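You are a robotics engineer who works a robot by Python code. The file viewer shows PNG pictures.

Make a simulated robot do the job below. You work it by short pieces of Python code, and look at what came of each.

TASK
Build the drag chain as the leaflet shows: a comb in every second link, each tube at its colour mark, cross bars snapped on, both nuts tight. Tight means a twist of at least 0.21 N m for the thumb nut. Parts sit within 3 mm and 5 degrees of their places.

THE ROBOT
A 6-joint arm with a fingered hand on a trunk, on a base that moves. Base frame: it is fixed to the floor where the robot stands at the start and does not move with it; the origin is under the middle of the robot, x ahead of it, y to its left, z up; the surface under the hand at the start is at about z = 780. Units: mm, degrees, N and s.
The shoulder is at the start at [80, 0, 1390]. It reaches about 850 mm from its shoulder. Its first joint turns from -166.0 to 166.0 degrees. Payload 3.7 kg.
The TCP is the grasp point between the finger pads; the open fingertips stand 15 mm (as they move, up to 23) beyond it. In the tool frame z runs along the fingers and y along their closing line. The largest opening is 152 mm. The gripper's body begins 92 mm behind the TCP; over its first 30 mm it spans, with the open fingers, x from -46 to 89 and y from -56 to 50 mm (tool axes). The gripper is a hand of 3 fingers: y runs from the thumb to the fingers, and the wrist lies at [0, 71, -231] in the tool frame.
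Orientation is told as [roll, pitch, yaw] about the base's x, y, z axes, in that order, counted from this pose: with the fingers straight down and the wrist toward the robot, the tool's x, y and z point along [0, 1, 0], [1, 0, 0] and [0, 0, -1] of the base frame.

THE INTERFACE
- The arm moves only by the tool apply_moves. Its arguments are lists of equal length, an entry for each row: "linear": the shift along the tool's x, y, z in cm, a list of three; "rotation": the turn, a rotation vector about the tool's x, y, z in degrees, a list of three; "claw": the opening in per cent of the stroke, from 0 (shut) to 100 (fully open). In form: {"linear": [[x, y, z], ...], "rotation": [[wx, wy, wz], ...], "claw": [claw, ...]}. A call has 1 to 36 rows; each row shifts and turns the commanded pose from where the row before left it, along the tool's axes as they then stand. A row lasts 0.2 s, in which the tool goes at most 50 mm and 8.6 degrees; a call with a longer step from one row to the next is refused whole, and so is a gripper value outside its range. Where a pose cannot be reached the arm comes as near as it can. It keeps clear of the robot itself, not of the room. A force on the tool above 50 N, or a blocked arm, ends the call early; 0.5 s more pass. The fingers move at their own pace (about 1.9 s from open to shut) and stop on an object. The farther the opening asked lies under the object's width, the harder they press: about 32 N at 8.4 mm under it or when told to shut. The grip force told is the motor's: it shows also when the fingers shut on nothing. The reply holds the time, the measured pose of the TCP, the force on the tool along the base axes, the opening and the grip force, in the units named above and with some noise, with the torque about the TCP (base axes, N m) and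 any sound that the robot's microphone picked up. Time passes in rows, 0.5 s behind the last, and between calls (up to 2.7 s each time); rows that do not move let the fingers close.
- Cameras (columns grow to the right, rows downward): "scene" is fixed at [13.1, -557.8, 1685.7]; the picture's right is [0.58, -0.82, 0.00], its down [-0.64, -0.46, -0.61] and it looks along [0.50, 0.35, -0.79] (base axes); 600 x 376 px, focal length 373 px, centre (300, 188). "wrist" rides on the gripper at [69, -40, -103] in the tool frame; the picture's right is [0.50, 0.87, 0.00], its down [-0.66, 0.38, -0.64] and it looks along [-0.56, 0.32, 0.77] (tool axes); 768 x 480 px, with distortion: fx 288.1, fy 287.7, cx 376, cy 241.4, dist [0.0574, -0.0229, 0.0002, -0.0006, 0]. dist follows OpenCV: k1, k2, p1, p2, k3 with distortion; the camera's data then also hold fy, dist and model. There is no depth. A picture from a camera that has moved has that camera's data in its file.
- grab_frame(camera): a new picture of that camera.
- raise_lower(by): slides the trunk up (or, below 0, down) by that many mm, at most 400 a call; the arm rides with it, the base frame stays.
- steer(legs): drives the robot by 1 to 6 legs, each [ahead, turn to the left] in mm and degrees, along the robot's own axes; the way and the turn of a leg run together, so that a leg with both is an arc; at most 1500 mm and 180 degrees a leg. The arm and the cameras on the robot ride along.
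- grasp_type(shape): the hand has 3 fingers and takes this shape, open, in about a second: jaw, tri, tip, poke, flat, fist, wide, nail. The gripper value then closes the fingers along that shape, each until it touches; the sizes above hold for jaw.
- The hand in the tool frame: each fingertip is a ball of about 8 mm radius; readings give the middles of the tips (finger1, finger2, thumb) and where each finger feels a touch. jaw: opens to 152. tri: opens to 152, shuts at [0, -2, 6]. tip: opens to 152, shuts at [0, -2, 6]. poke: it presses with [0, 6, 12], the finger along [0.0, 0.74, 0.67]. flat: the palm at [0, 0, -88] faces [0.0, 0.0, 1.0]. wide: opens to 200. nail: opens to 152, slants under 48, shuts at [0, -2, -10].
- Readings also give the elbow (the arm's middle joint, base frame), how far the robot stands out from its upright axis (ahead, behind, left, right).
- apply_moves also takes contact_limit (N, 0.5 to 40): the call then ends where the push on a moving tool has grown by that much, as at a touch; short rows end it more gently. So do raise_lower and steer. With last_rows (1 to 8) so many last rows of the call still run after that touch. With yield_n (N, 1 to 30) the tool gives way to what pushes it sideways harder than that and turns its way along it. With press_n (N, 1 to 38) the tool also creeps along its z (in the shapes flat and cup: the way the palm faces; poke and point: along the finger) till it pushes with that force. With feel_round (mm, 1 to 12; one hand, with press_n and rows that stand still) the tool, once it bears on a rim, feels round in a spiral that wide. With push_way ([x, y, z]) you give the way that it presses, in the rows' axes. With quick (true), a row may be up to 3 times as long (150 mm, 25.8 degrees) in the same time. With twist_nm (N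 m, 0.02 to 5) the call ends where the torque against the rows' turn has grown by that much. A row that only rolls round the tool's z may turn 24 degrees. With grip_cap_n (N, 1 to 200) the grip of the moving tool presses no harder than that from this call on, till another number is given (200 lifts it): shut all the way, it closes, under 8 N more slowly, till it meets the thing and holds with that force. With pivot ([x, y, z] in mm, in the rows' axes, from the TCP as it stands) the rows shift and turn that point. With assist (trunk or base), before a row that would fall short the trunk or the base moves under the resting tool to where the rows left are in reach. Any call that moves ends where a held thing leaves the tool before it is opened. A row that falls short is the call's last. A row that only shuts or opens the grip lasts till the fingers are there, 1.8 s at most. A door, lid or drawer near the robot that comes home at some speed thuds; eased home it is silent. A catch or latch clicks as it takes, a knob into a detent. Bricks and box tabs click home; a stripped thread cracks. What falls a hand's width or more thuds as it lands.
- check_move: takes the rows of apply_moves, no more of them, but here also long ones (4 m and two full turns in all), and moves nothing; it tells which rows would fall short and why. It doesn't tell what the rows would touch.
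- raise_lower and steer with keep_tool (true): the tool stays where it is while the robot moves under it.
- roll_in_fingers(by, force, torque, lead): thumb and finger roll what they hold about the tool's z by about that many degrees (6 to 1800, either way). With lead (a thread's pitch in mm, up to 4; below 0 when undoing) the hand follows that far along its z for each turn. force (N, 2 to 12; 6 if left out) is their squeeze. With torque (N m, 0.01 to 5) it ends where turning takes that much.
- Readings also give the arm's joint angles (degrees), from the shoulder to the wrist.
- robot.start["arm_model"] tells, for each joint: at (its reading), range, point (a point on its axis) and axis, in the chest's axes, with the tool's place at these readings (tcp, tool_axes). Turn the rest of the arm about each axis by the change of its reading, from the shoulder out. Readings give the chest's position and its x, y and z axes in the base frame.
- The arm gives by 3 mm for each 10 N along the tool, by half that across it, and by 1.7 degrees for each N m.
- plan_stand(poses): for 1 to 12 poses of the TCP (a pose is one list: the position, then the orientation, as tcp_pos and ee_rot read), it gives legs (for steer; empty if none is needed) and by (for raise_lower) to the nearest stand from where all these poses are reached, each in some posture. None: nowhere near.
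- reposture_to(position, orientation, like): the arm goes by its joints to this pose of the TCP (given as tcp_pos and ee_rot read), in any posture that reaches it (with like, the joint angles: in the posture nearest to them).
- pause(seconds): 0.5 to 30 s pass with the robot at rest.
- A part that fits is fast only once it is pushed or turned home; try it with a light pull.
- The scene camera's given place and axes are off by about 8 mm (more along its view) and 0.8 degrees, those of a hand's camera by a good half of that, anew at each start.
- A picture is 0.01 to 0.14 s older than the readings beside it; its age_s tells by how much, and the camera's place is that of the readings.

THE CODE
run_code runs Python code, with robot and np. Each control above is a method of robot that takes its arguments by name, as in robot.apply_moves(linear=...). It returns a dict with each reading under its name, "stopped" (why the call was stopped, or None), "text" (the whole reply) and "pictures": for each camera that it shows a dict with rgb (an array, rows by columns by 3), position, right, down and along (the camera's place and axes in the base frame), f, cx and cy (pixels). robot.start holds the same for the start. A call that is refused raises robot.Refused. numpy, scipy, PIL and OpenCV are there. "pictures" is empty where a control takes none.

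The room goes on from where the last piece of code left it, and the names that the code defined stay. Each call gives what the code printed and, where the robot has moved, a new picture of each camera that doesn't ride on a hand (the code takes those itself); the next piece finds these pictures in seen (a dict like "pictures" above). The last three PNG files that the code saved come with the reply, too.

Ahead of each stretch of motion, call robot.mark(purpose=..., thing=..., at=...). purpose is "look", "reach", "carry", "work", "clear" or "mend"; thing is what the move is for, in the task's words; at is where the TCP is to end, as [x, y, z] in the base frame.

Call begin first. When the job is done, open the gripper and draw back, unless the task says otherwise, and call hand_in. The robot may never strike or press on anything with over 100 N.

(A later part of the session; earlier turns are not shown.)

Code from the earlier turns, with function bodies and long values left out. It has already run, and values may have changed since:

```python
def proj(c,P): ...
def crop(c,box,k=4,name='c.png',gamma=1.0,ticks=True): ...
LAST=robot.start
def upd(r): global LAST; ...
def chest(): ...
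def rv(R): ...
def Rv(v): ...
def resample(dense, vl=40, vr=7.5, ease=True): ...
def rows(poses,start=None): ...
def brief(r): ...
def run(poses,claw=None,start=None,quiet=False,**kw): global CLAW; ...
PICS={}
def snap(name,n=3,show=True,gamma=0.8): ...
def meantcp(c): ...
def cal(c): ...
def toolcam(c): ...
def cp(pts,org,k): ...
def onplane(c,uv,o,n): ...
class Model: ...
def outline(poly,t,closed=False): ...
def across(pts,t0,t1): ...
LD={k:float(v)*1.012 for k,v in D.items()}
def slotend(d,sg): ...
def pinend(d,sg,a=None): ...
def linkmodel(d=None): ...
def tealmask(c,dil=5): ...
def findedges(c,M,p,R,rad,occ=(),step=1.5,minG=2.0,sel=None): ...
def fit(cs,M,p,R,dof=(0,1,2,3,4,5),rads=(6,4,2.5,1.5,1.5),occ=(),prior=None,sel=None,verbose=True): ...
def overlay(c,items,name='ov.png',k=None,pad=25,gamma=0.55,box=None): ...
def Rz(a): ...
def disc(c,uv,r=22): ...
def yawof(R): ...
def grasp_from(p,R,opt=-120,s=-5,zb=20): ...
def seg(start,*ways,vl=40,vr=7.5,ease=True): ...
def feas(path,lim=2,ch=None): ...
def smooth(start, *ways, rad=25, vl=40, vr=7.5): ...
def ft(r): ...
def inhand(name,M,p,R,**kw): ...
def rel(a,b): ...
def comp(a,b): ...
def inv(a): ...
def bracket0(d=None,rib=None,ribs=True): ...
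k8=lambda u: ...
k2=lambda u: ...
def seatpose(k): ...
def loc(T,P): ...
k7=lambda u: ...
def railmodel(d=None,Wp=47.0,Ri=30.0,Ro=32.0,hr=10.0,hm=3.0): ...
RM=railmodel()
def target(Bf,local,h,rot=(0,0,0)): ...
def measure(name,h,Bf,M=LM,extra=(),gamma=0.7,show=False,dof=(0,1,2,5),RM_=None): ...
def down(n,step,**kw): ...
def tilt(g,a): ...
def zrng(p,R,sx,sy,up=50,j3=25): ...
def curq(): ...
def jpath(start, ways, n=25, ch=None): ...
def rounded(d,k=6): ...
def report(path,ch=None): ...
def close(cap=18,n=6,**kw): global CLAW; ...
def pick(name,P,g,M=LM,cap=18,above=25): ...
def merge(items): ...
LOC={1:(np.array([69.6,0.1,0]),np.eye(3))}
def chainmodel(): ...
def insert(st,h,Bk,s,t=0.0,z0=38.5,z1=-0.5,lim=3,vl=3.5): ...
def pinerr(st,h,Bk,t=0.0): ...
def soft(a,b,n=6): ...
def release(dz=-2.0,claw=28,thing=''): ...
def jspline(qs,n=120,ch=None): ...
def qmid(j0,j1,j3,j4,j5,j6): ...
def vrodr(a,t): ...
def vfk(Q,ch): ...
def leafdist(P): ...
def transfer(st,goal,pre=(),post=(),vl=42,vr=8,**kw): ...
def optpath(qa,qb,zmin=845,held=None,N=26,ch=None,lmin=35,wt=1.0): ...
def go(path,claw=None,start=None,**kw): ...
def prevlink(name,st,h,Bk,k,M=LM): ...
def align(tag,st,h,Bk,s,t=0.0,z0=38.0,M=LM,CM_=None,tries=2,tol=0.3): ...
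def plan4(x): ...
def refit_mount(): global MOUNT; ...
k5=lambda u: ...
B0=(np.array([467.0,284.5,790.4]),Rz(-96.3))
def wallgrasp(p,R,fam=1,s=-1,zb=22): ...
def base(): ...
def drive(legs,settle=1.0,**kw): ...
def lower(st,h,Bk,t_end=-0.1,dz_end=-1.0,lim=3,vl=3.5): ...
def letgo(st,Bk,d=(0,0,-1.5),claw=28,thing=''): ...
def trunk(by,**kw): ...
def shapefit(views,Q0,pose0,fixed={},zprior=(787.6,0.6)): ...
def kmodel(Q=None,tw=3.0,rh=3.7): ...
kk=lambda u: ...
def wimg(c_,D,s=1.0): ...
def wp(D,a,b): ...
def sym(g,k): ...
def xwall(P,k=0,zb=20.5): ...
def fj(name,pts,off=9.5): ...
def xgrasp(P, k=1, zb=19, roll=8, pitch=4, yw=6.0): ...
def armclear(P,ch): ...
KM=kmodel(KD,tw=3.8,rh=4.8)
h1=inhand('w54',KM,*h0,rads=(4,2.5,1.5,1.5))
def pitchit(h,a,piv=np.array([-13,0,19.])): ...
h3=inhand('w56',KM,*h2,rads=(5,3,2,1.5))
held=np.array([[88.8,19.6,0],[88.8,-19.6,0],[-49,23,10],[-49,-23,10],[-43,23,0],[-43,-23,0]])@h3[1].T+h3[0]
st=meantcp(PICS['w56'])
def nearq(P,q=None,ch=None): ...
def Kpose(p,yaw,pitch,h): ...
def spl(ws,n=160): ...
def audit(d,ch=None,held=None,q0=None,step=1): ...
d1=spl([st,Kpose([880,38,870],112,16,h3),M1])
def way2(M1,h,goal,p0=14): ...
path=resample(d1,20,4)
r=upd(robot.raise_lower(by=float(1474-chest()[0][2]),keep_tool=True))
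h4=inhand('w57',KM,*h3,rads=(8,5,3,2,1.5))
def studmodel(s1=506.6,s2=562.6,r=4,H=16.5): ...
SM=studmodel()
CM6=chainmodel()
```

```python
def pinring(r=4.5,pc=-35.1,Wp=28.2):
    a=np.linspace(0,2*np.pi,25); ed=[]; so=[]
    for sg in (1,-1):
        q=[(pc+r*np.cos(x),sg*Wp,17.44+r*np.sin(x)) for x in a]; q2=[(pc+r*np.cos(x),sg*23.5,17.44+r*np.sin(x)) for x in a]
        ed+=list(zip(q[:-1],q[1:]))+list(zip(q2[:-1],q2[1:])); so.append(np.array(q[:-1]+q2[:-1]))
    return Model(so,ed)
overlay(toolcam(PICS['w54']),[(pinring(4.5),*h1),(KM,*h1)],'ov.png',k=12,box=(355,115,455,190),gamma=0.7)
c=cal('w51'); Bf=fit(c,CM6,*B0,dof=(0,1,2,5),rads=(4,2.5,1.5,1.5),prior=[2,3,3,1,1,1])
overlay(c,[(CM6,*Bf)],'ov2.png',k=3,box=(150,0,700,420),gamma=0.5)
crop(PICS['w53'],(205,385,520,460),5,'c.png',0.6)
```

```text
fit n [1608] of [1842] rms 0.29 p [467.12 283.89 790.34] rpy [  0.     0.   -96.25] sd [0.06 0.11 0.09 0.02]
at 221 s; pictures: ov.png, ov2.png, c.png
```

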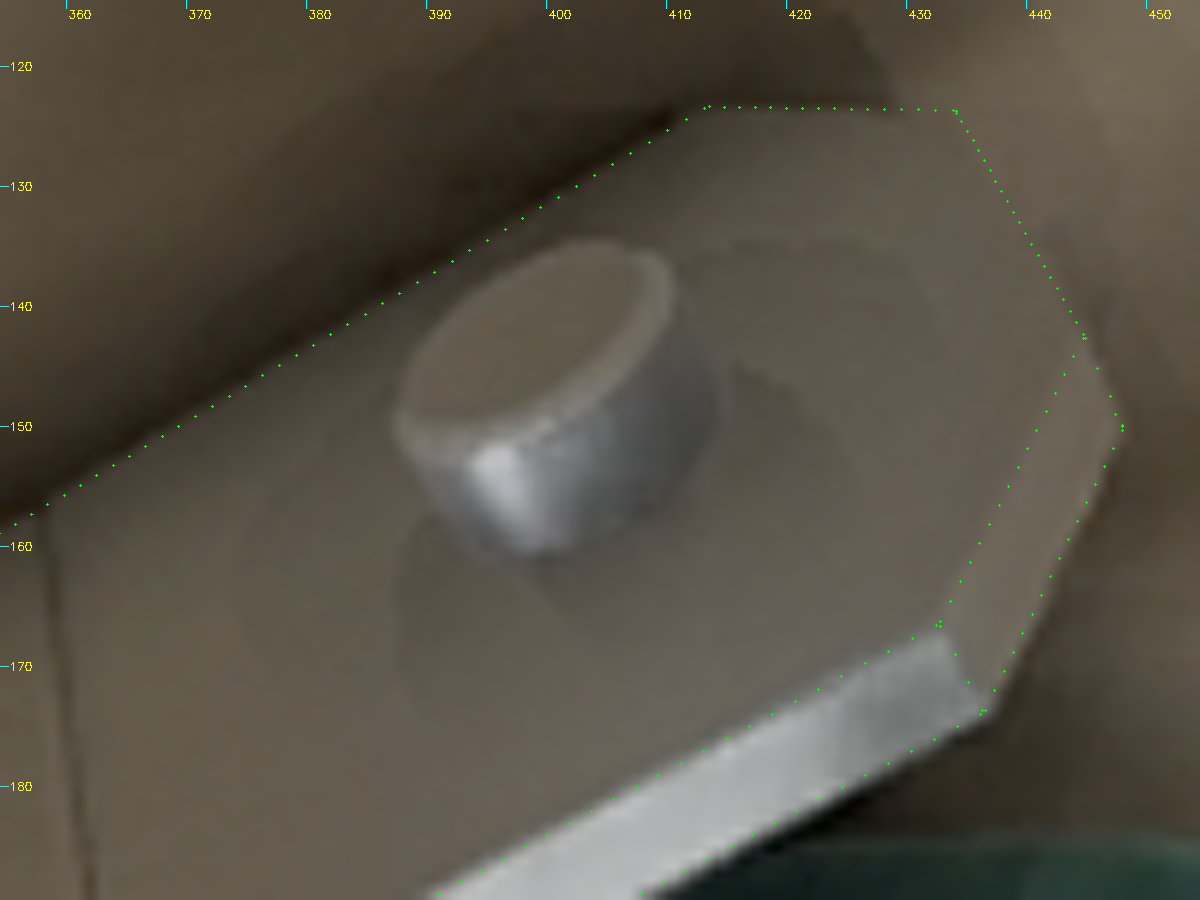

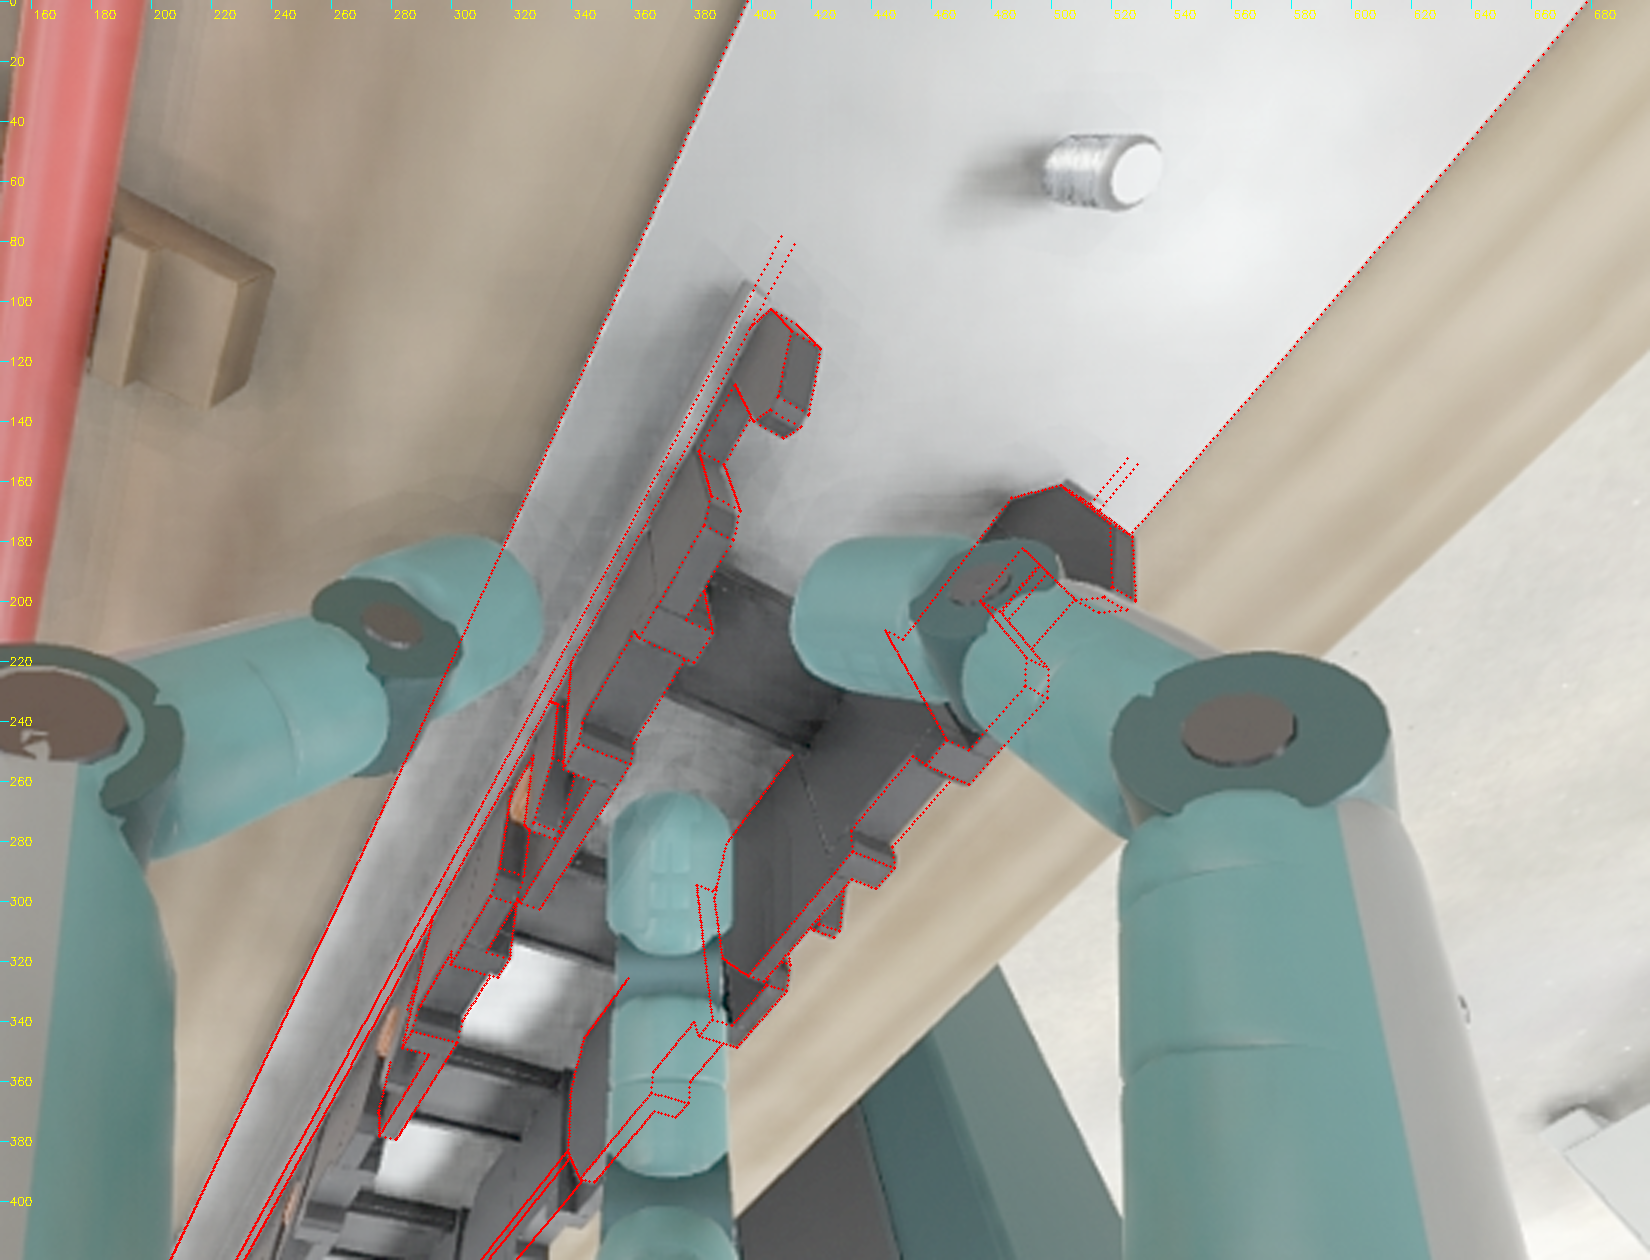

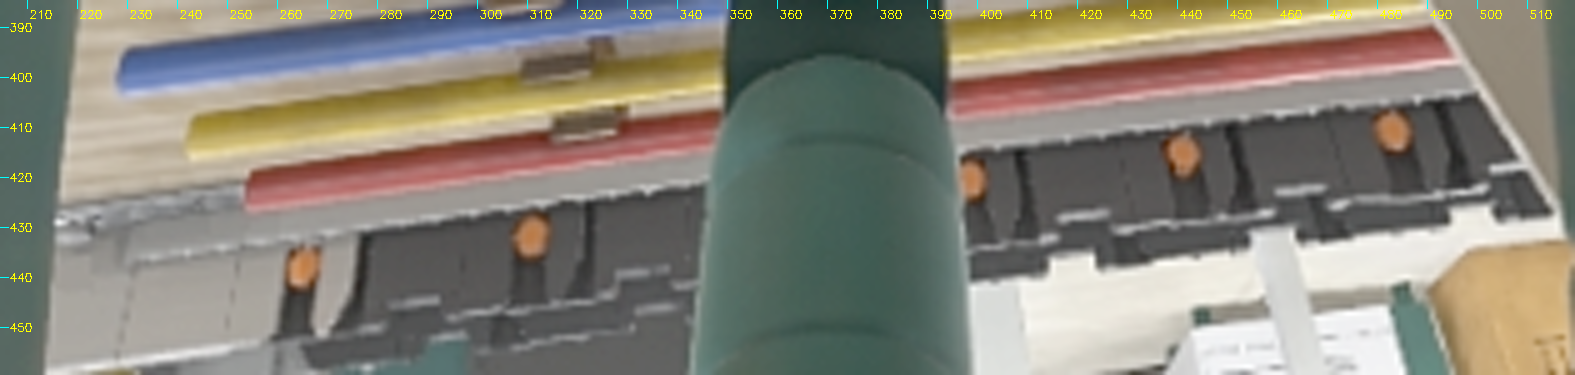

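```python
t=toolcam(PICS['w54'])
pts=cp([(394,415),(410,370),(470,300),(545,255),(610,240),(660,255),(675,290),(655,350),(600,400),(540,430),(470,452),(420,452)],(355,115),12)
P=loc(h1,onplane(t,pts,h1[0]+h1[1]@[0,-27.7,0],h1[1][:,1]))[:,[0,2]]
sol=np.linalg.lstsq(np.c_[2*P,np.ones(len(P))],(P**2).sum(1),rcond=None)[0]; print('pin centre',sol[:2],'r',np.sqrt(sol[2]+sol[:2]@sol[:2]))
# stud from two stored views
uv51=proj(cal('w51'),Bf[1]@[506.6,0,8]+Bf[0]).astype(int); org=(uv51[0]-130,0)
for z in (15,16.5,18): print(z,loc(Bf,onplane(cal('w51'),cp([(826,347)],org,6),Bf[0]+[0,0,z],np.array([0,0,1.]))).round(2))
print(LOC[6],LOC[5][0],LOC[4][0],LOC[1][0])
# pins seen from the side in w52, w53
for n,pp in (('w53',cp([(302,267),(532,236),(970,180),(1183,153),(1393,130)],(205,385),5)),('w52',k2([(556,764),(640,752),(800,733),(878,723),(956,715)]))):
    print(n,loc(B0,onplane(cal(n),pp,B0[0]+B0[1]@[0,28.2,0],B0[1][:,1]))[:,[0,2]].round(1).tolist())
```

```text
pin centre [-34.82468973  16.96140632] r 4.9960812445184075
15 [[503.23  -2.04  15.  ]]
16.5 [[502.9   -1.33  16.5 ]]
18 [[502.58  -0.61  18.  ]]
(array([419.6 ,   0.15,   0.  ]), array([[1., 0., 0.],
       [0., 1., 0.],
       [0., 0., 1.]])) [349.4   0.    0. ] [279.6   0.2   0. ] [69.6  0.1  0. ]
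w53 [[32.8, 14.0], [104.1, 14.2], [244.8, 14.6], [315.4, 14.2], [385.7, 14.4]]
w52 [[35.8, 17.6], [106.8, 17.0], [246.9, 17.9], [317.1, 17.2], [387.7, 17.8]]
at 221 s; pictures: none, as the robot has not moved
```

```python
st=meantcp(PICS['w57']); h=h4
goal=target(B0,[492,30,47],h)
d2=spl([st,Kpose([655,-18,886],113,12,h),Kpose([570,-193,887],128,11,h),Kpose([510,-250,884],180,9,h),Kpose([465,-235,875],234,3,h),goal])
Q=audit(d2,None,held)
path=resample(d2,32,6.5); a,b=path[-2],path[-1]; path=path[:-1]+[(a[0]+(b[0]-a[0])*f,a[1]@Rv(rv(a[1].T@b[1])*f)) for f in (0.6,0.9,1)]
print(len(path),feas(path,0) is not None)
L_,W_=rows(path,st); print(robot.check_move(linear=L_[:36],rotation=W_[:36],claw=[0]*len(L_[:36]))['text'])
```

```text
q min [  10.   -1.   30.  -41. -112.  -87.] max [ 65.  41.  89.  34. -68. 105.] jump 1.6 leaf 30.0 wall 147.0 low [832, 837, 840, 841, 842, 842, 842, 843, 844, 841]
36 True
every row is in reach
fingertips at the last pose, as now bent (base frame): [[444.0, -188.0, 856.0], [448.0, -202.0, 860.0], [438.0, -201.0, 858.0]]
at 221 s; pictures: scene
```

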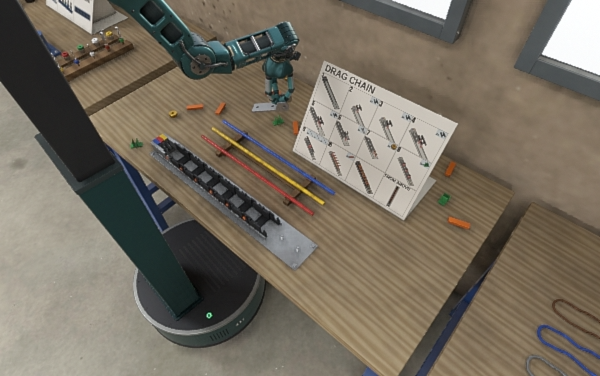

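```python
r=go(path,0,st); ft(r)
st,h,Bk=measure('w58',h,B0,M=KM,RM_=CM6,show=True)
print('tips in bracket frame',loc(h,np.array(LAST['fingertips'])).round(1))
SM=studmodel(502.5,558.5,4,19)
overlay(cal('w58'),[(KM,*comp(st,h)),(CM6,*Bk),(SM,*Bk)],'ov.png',k=4,box=(180,20,560,330),gamma=0.7)
```

```text
time_s: 228.4 | tcp_pos: [443.2, -198.3, 864.1] | ee_rot: [-17.2, -0.7, 24.9] | force: [0.5, -0.5, -3.5] | ft_torque: [0.08, -0.02, -0.01] | opening: 1.8 | grasp_force: 31.7 | joint angles: [65.4, -0.7, 0.0, 88.2, -38.4, -67.3, -86.9] {'touch': [[7.3, 1.7, 7.0], None, None], "joints allow a turn about the tool's z of": [290.0, -50.0]}
   err [0.  0.7 0.7] [0.17 0.01 0.02]
  tips [[10.6, 6.1, 3.3], [-5.7, 2.4, 5.4], [0.3, -6.2, 4.9]] touch [[7.3, 1.7, 7.0], None, None] grip 31.7 open 1.8
w58 part in rail [489.73  29.46  45.78] [-1.63  0.98 -0.55] | in hand [ 1.26 -4.89 27.72] [ -23.88    8.93 -146.9 ] | rail [464.6 283.2 790.6] -96.21
tips in bracket frame [[-19.7   0.1  20.4]
 [ -4.    5.3  23.6]
 [ -4.5  -5.   21.9]]
at 228 s; pictures: scene, w58.png, ov.png
```

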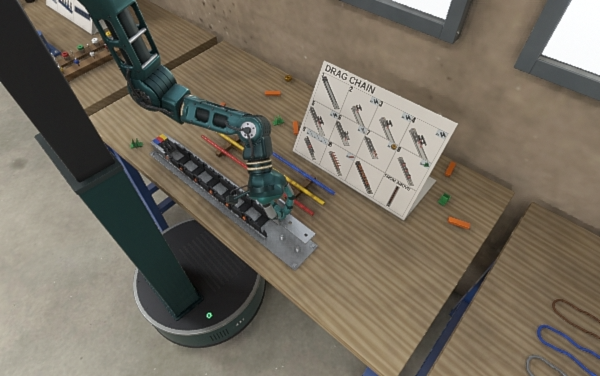

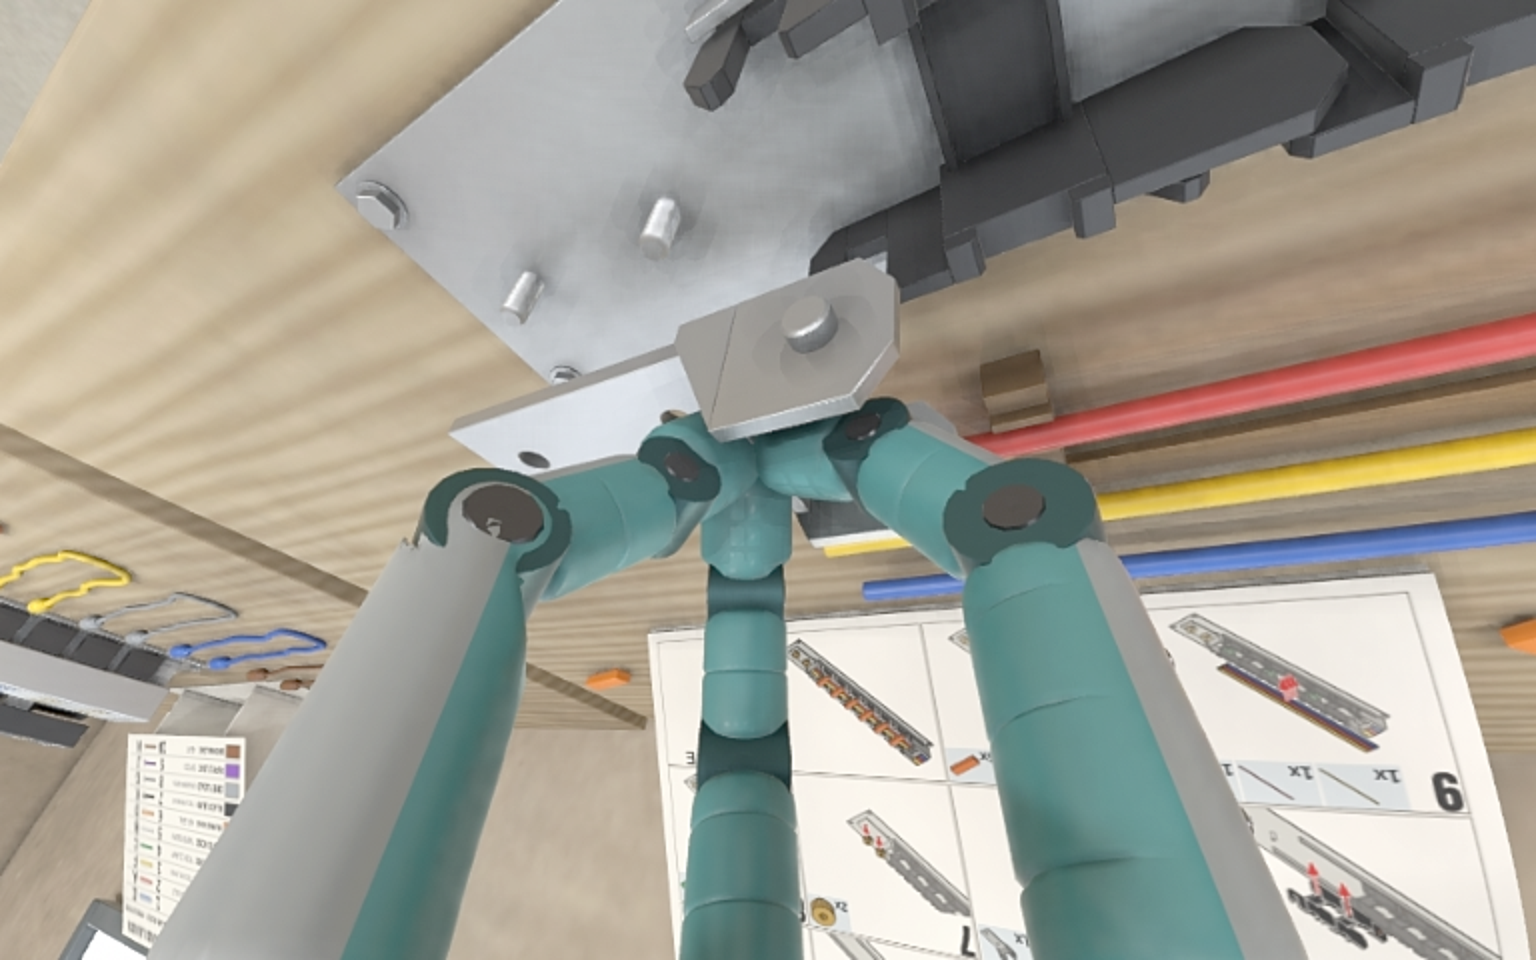

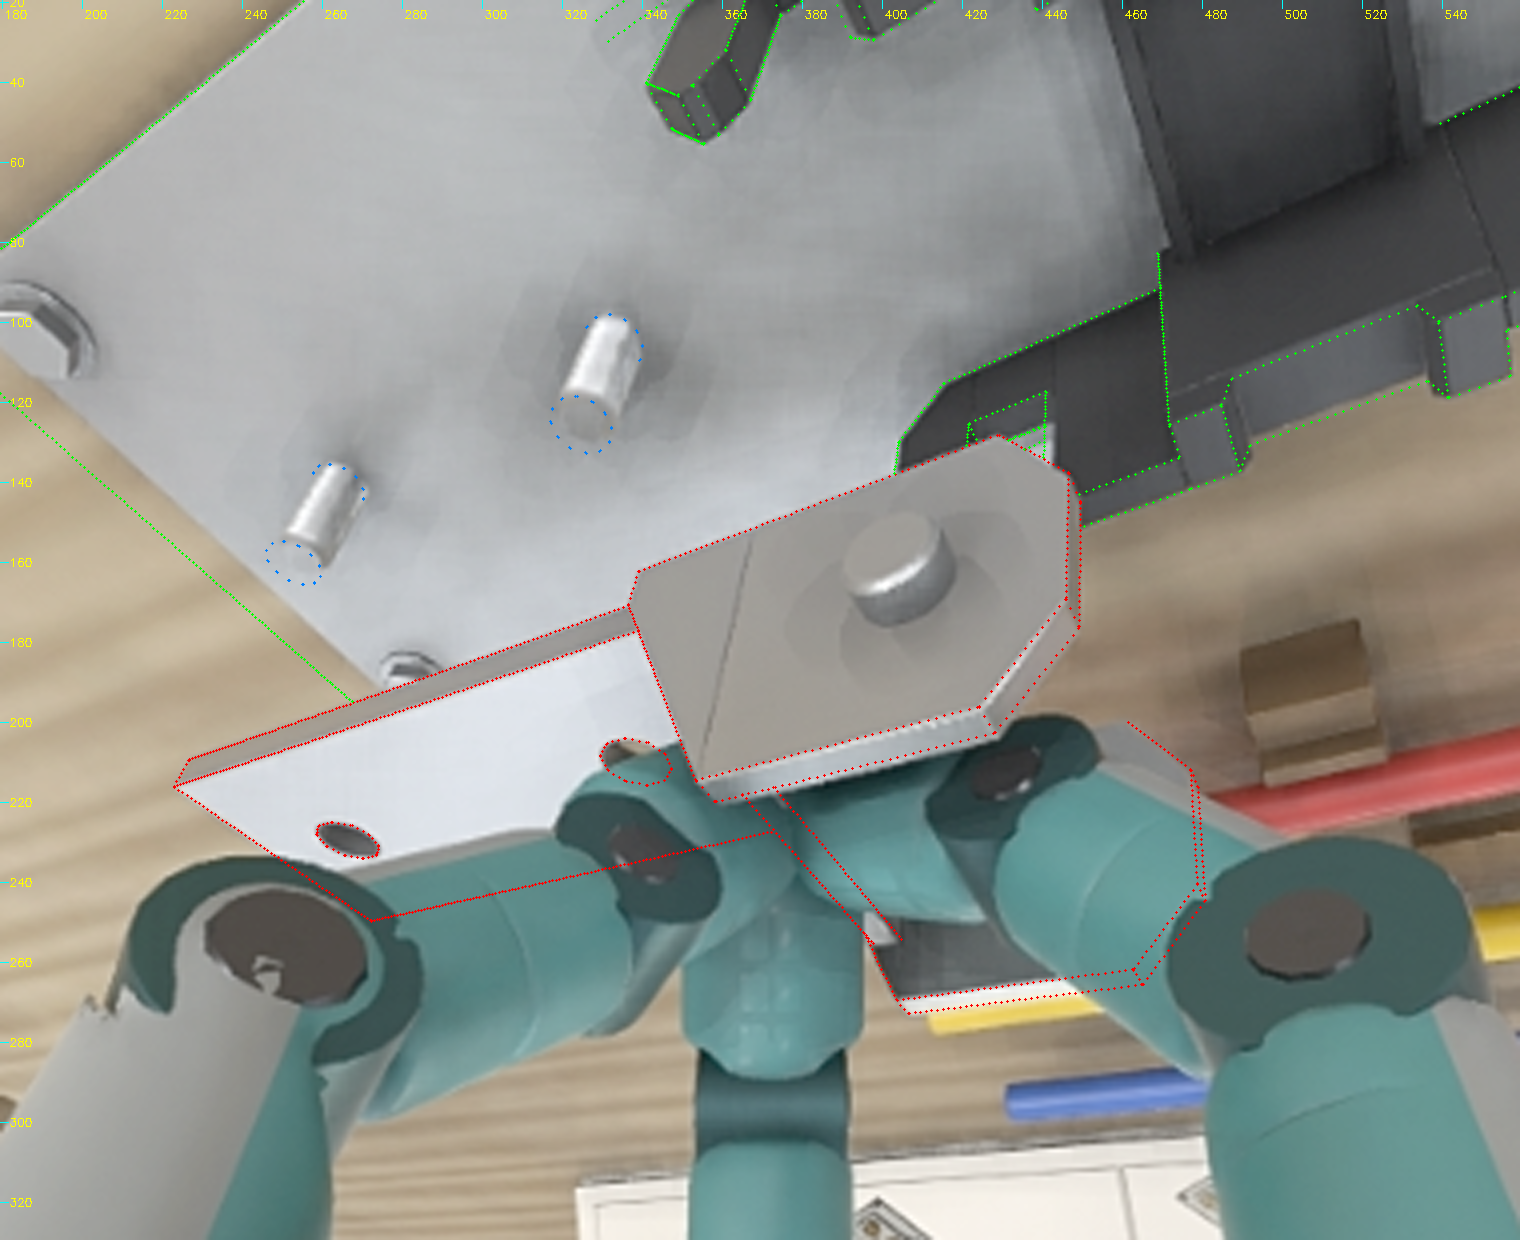

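```python
best=[]
for n in ['w20','w20g','w28','w29','w37','w38','w43','w47','w9','w10','w11','w12','w13','w14']:
    pass
overlay(cal('w58'),[(CM6,*Bk)],'ov.png',k=7,box=(330,0,500,160),gamma=0.5)
crop(PICS['w58'],(530,0,768,130),6,'c.png',0.45)
crop(PICS['w47'],(320,80,500,280),6,'c2.png',0.45)
```

```text
at 228 s; pictures: ov.png, c.png, c2.png
```

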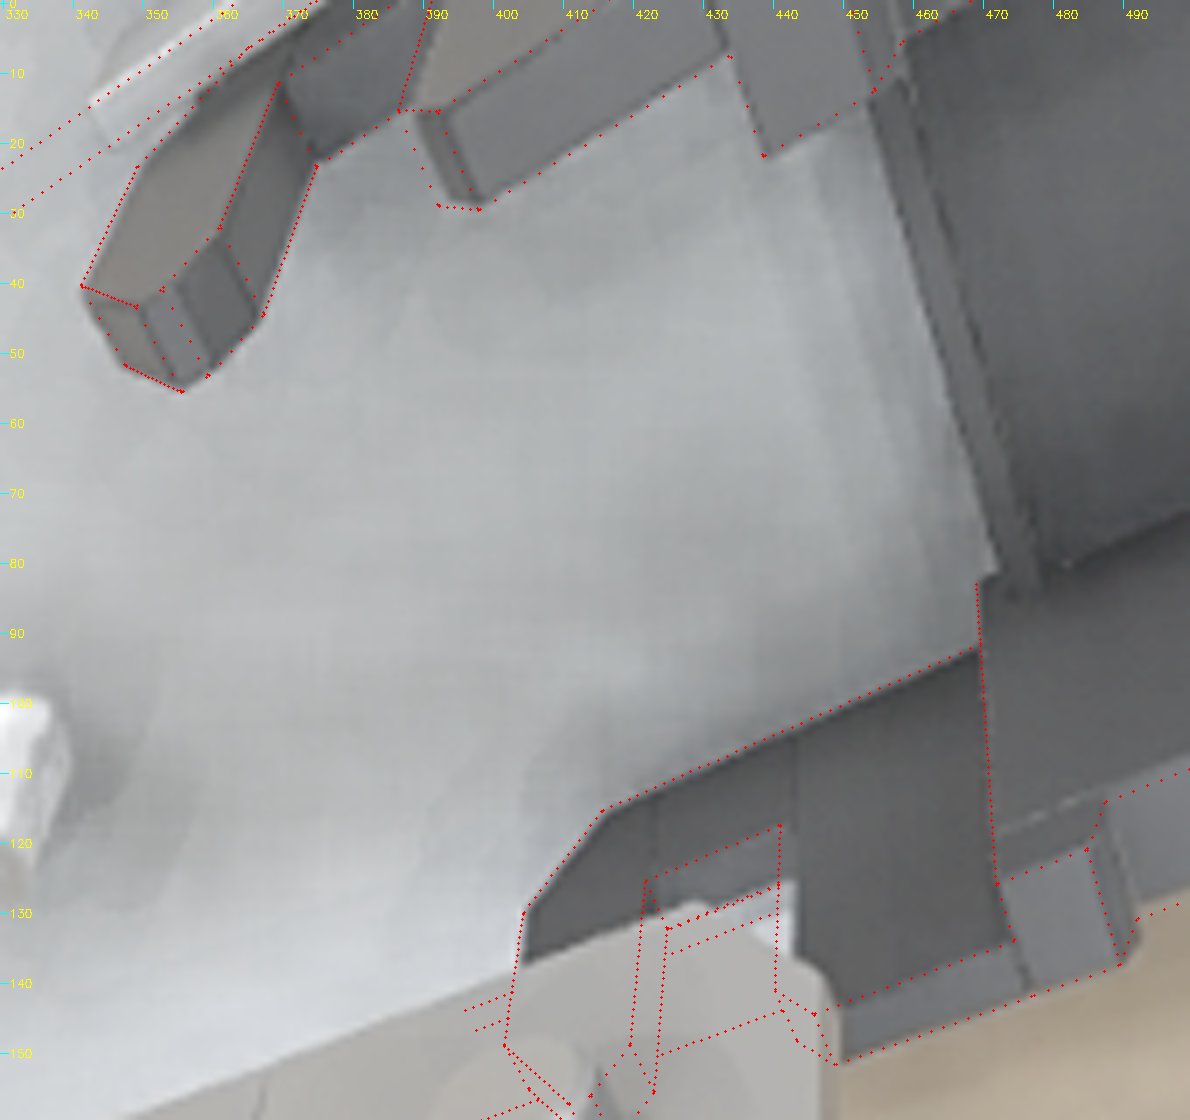

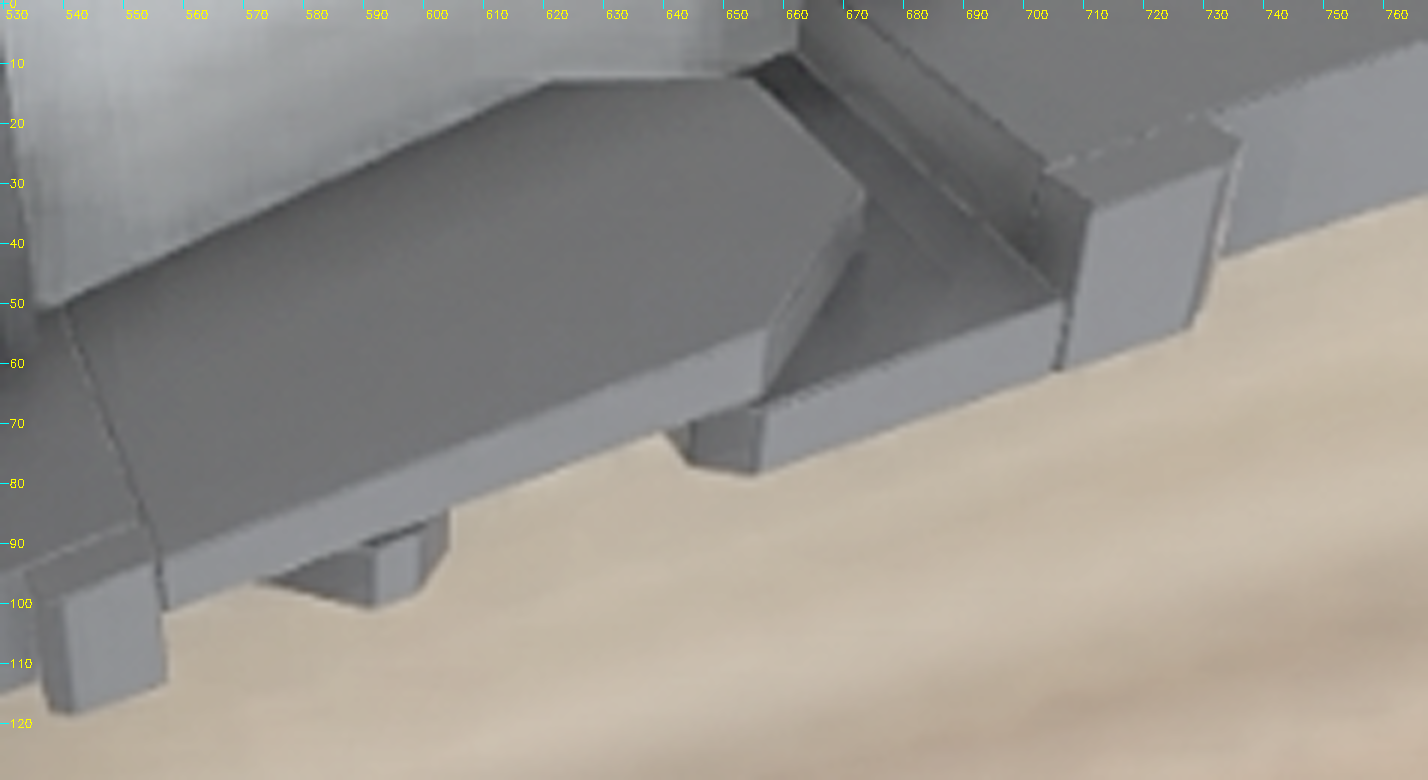

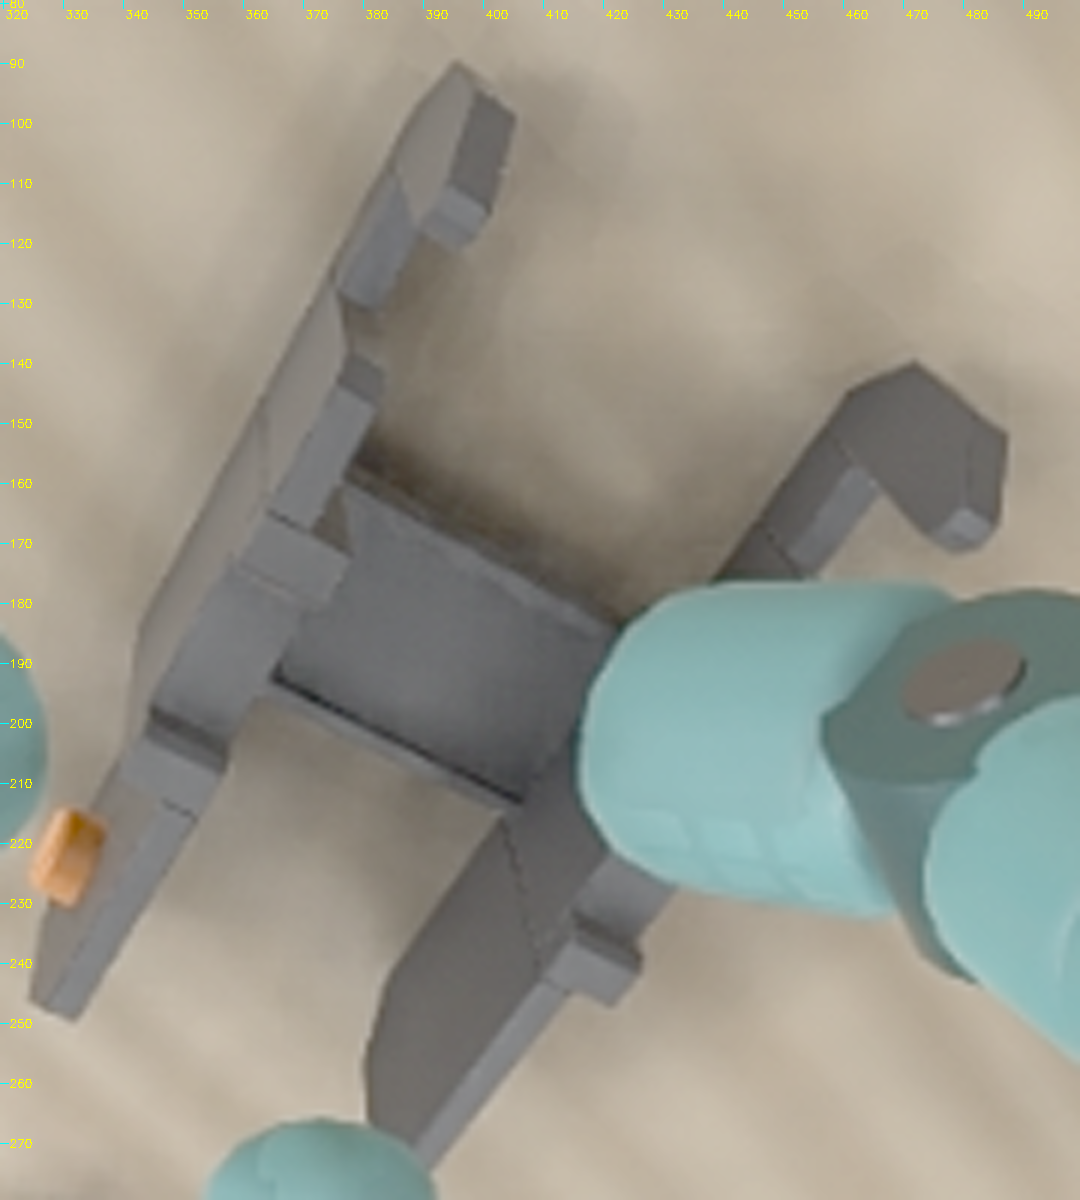

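```python
LD.update(s1=28.8,s2=39.5,s1t=27.1)
LM=linkmodel(LD); CM6=chainmodel()
def kerr(st,h,Bk):
    a=rel(Bk,comp(st,h)); P=np.array([[-43,0,0],[-20,0,0],[17,0,0],[72.9,0,0]])@a[1].T+a[0]
    print('   cheek t',P[:2,1].round(2),'z',P[:2,2].round(1),'| hole1',(P[2]-[502.5,0,0]).round(2),'hole2',(P[3]-[558.5,0,0]).round(2),'rot',rv(a[1]).round(2)); return P,a
b=target(Bk,[486.1,0.1,39.5],h)
r=run(soft(st,b,8),0,start=st)
st,h,Bk=measure('w59',h,Bk,M=KM,RM_=CM6); kerr(st,h,Bk)
overlay(cal('w59'),[(KM,*comp(st,h)),(CM6,*Bk),(SM,*Bk)],'ov.png',k=4,box=(180,20,580,330),gamma=0.7)
```

```text
time_s: 230.1 | tcp_pos: [413.7, -190.1, 857.9] | ee_rot: [-18.8, -1.5, 25.2] | force: [0.4, -0.8, -3.1] | ft_torque: [0.07, -0.03, -0.02] | opening: 1.8 | grasp_force: 32.3 | joint angles: [72.0, -3.4, 0.0, 89.6, -35.6, -61.1, -91.3] {'touch': [[6.9, 2.5, 7.6], None, None], "joints allow a turn about the tool's z of": [290.0, -40.0]}
   err [1.2 1.2 1. ] [ 0.07  0.11 -0.19]
w59 part in rail [485.57   1.07  40.96] [-0.26  0.23 -0.21] | in hand [ 1.45 -5.   27.65] [ -24.08    9.13 -146.67] | rail [466.7 282.9 789.4] -96.5
   cheek t [1.23 1.14] z [41.1 41. ] | hole1 [ 0.07  1.01 40.89] hole2 [-0.03  0.8  40.66] rot [-0.26  0.23 -0.21]
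at 230 s; pictures: scene, ov.png
```

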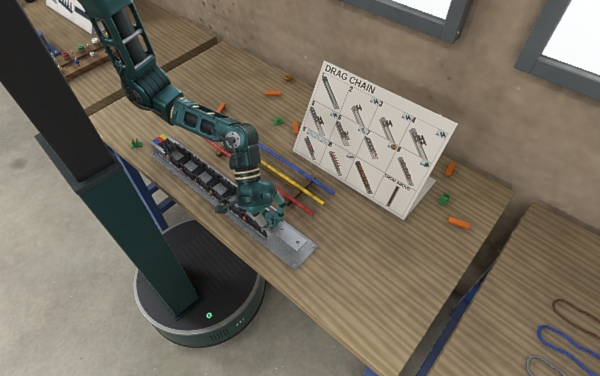

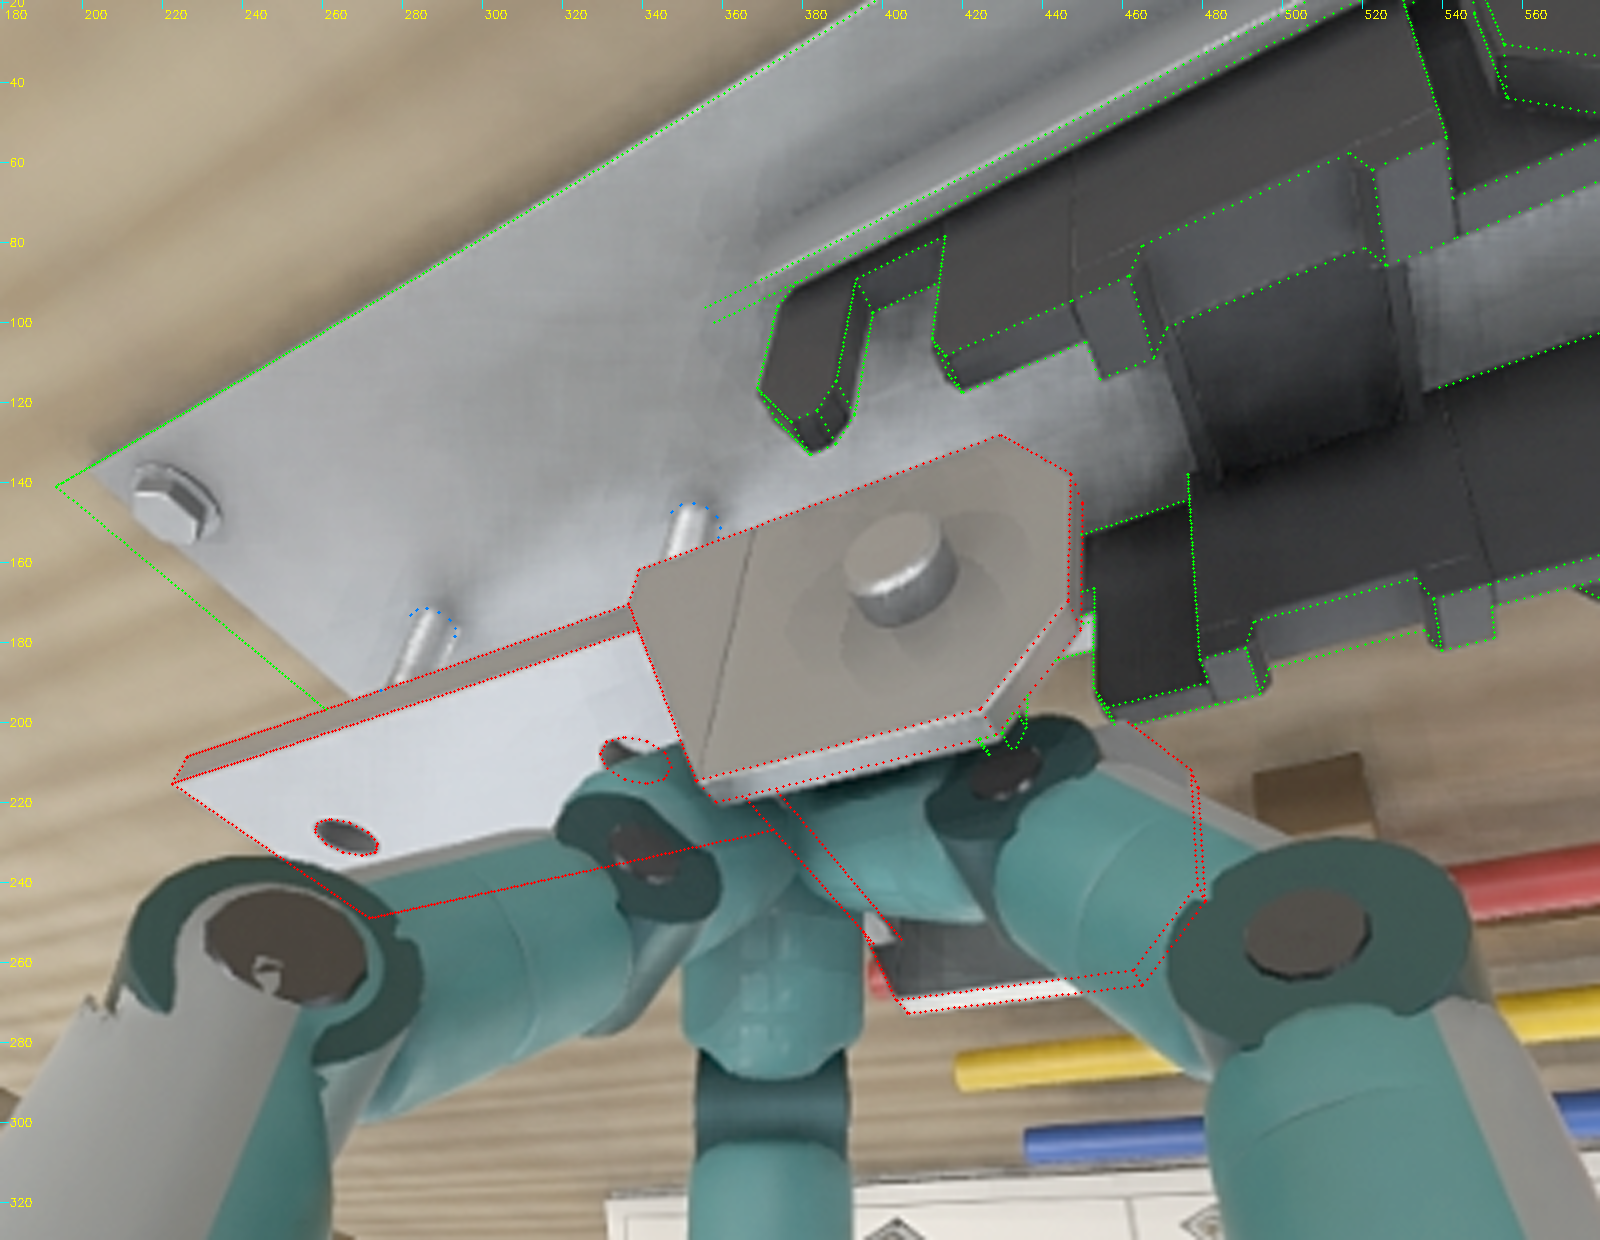

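```python
P,a=kerr(st,h,Bk)
b=(st[0]+Bk[1]@np.array([486.5-a[0][0],0.1-a[0][1],37.3-a[0][2]]),st[1])
r=run(soft(st,b,5),0,start=st)
st,h,Bk=measure('w60',h,Bk,M=KM,RM_=CM6); P,a=kerr(st,h,Bk)
```

```text
cheek t [1.23 1.14] z [41.1 41. ] | hole1 [ 0.07  1.01 40.89] hole2 [-0.03  0.8  40.66] rot [-0.26  0.23 -0.21]
time_s: 231.3 | tcp_pos: [411.6, -191.5, 853.9] | ee_rot: [-18.7, -1.5, 25.2] | force: [-0.7, -0.1, -1.9] | ft_torque: [0.07, -0.02, 0.04] | opening: 1.8 | grasp_force: 32.1 | joint angles: [72.2, -3.2, 0.0, 88.5, -35.8, -60.2, -91.0] {'touch': [[6.0, 2.1, 7.4], None, None], "joints allow a turn about the tool's z of": [290.0, -40.0]}
   err [-0.9  0.4  0.4] [0.05 0.08 0.1 ]
w60 part in rail [486.58  -0.24  36.68] [-0.41  0.33 -0.12] | in hand [ 1.39 -5.   27.81] [ -24.16    9.18 -146.68] | rail [466.2 282.9 789.2] -96.53
   cheek t [-0.15 -0.2 ] z [36.9 36.8] | hole1 [ 1.08 -0.28 36.58] hole2 [ 0.98 -0.4  36.26] rot [-0.41  0.33 -0.12]
at 231 s; pictures: scene
```

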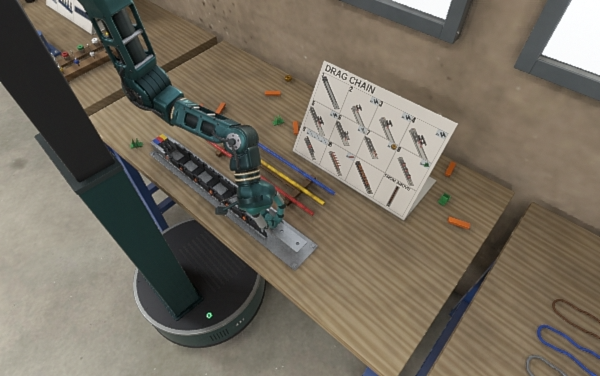

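```python
m=(st[0]+Bk[1]@np.array([0,0.3,-2]),st[1]); b=(st[0]+Bk[1]@np.array([0,0.3,22.5-a[0][2]]),st[1])
r=run(seg(st,m,b,vl=3.0,ease=False),0,start=st,contact_limit=2.5)
st,h,Bk=measure('w61',h,Bk,M=KM,RM_=CM6); P,a=kerr(st,h,Bk)
overlay(cal('w61'),[(KM,*comp(st,h)),(CM6,*Bk),(SM,*Bk)],'ov.png',k=4,box=(180,20,580,330),gamma=0.7)
```

```text
time_s: 232.8 | tcp_pos: [412.2, -191.4, 838.8] | ee_rot: [-18.7, -1.5, 25.2] | force: [0.3, 0.0, -3.6] | ft_torque: [0.05, -0.03, 0.01] | opening: 1.8 | grasp_force: 31.8 | joint angles: [72.3, -2.5, 0.0, 84.7, -36.9, -57.6, -88.9] {'touch': [[7.5, 2.4, 7.1], None, None], "joints allow a turn about the tool's z of": [290.0, -40.0]}
   err [0.6 0.4 0.2] [-0.01 -0.02  0.07]
w61 part in rail [486.89  -0.67  22.92] [-0.42  0.39 -0.2 ] | in hand [ 1.56 -5.   27.62] [ -24.27    9.27 -146.57] | rail [467.  283.6 789.4] -96.51
   cheek t [-0.51 -0.59] z [23.2 23.1] | hole1 [ 1.39 -0.73 22.8 ] hole2 [ 1.29 -0.93 22.42] rot [-0.42  0.39 -0.2 ]
at 233 s; pictures: scene, ov.png
```

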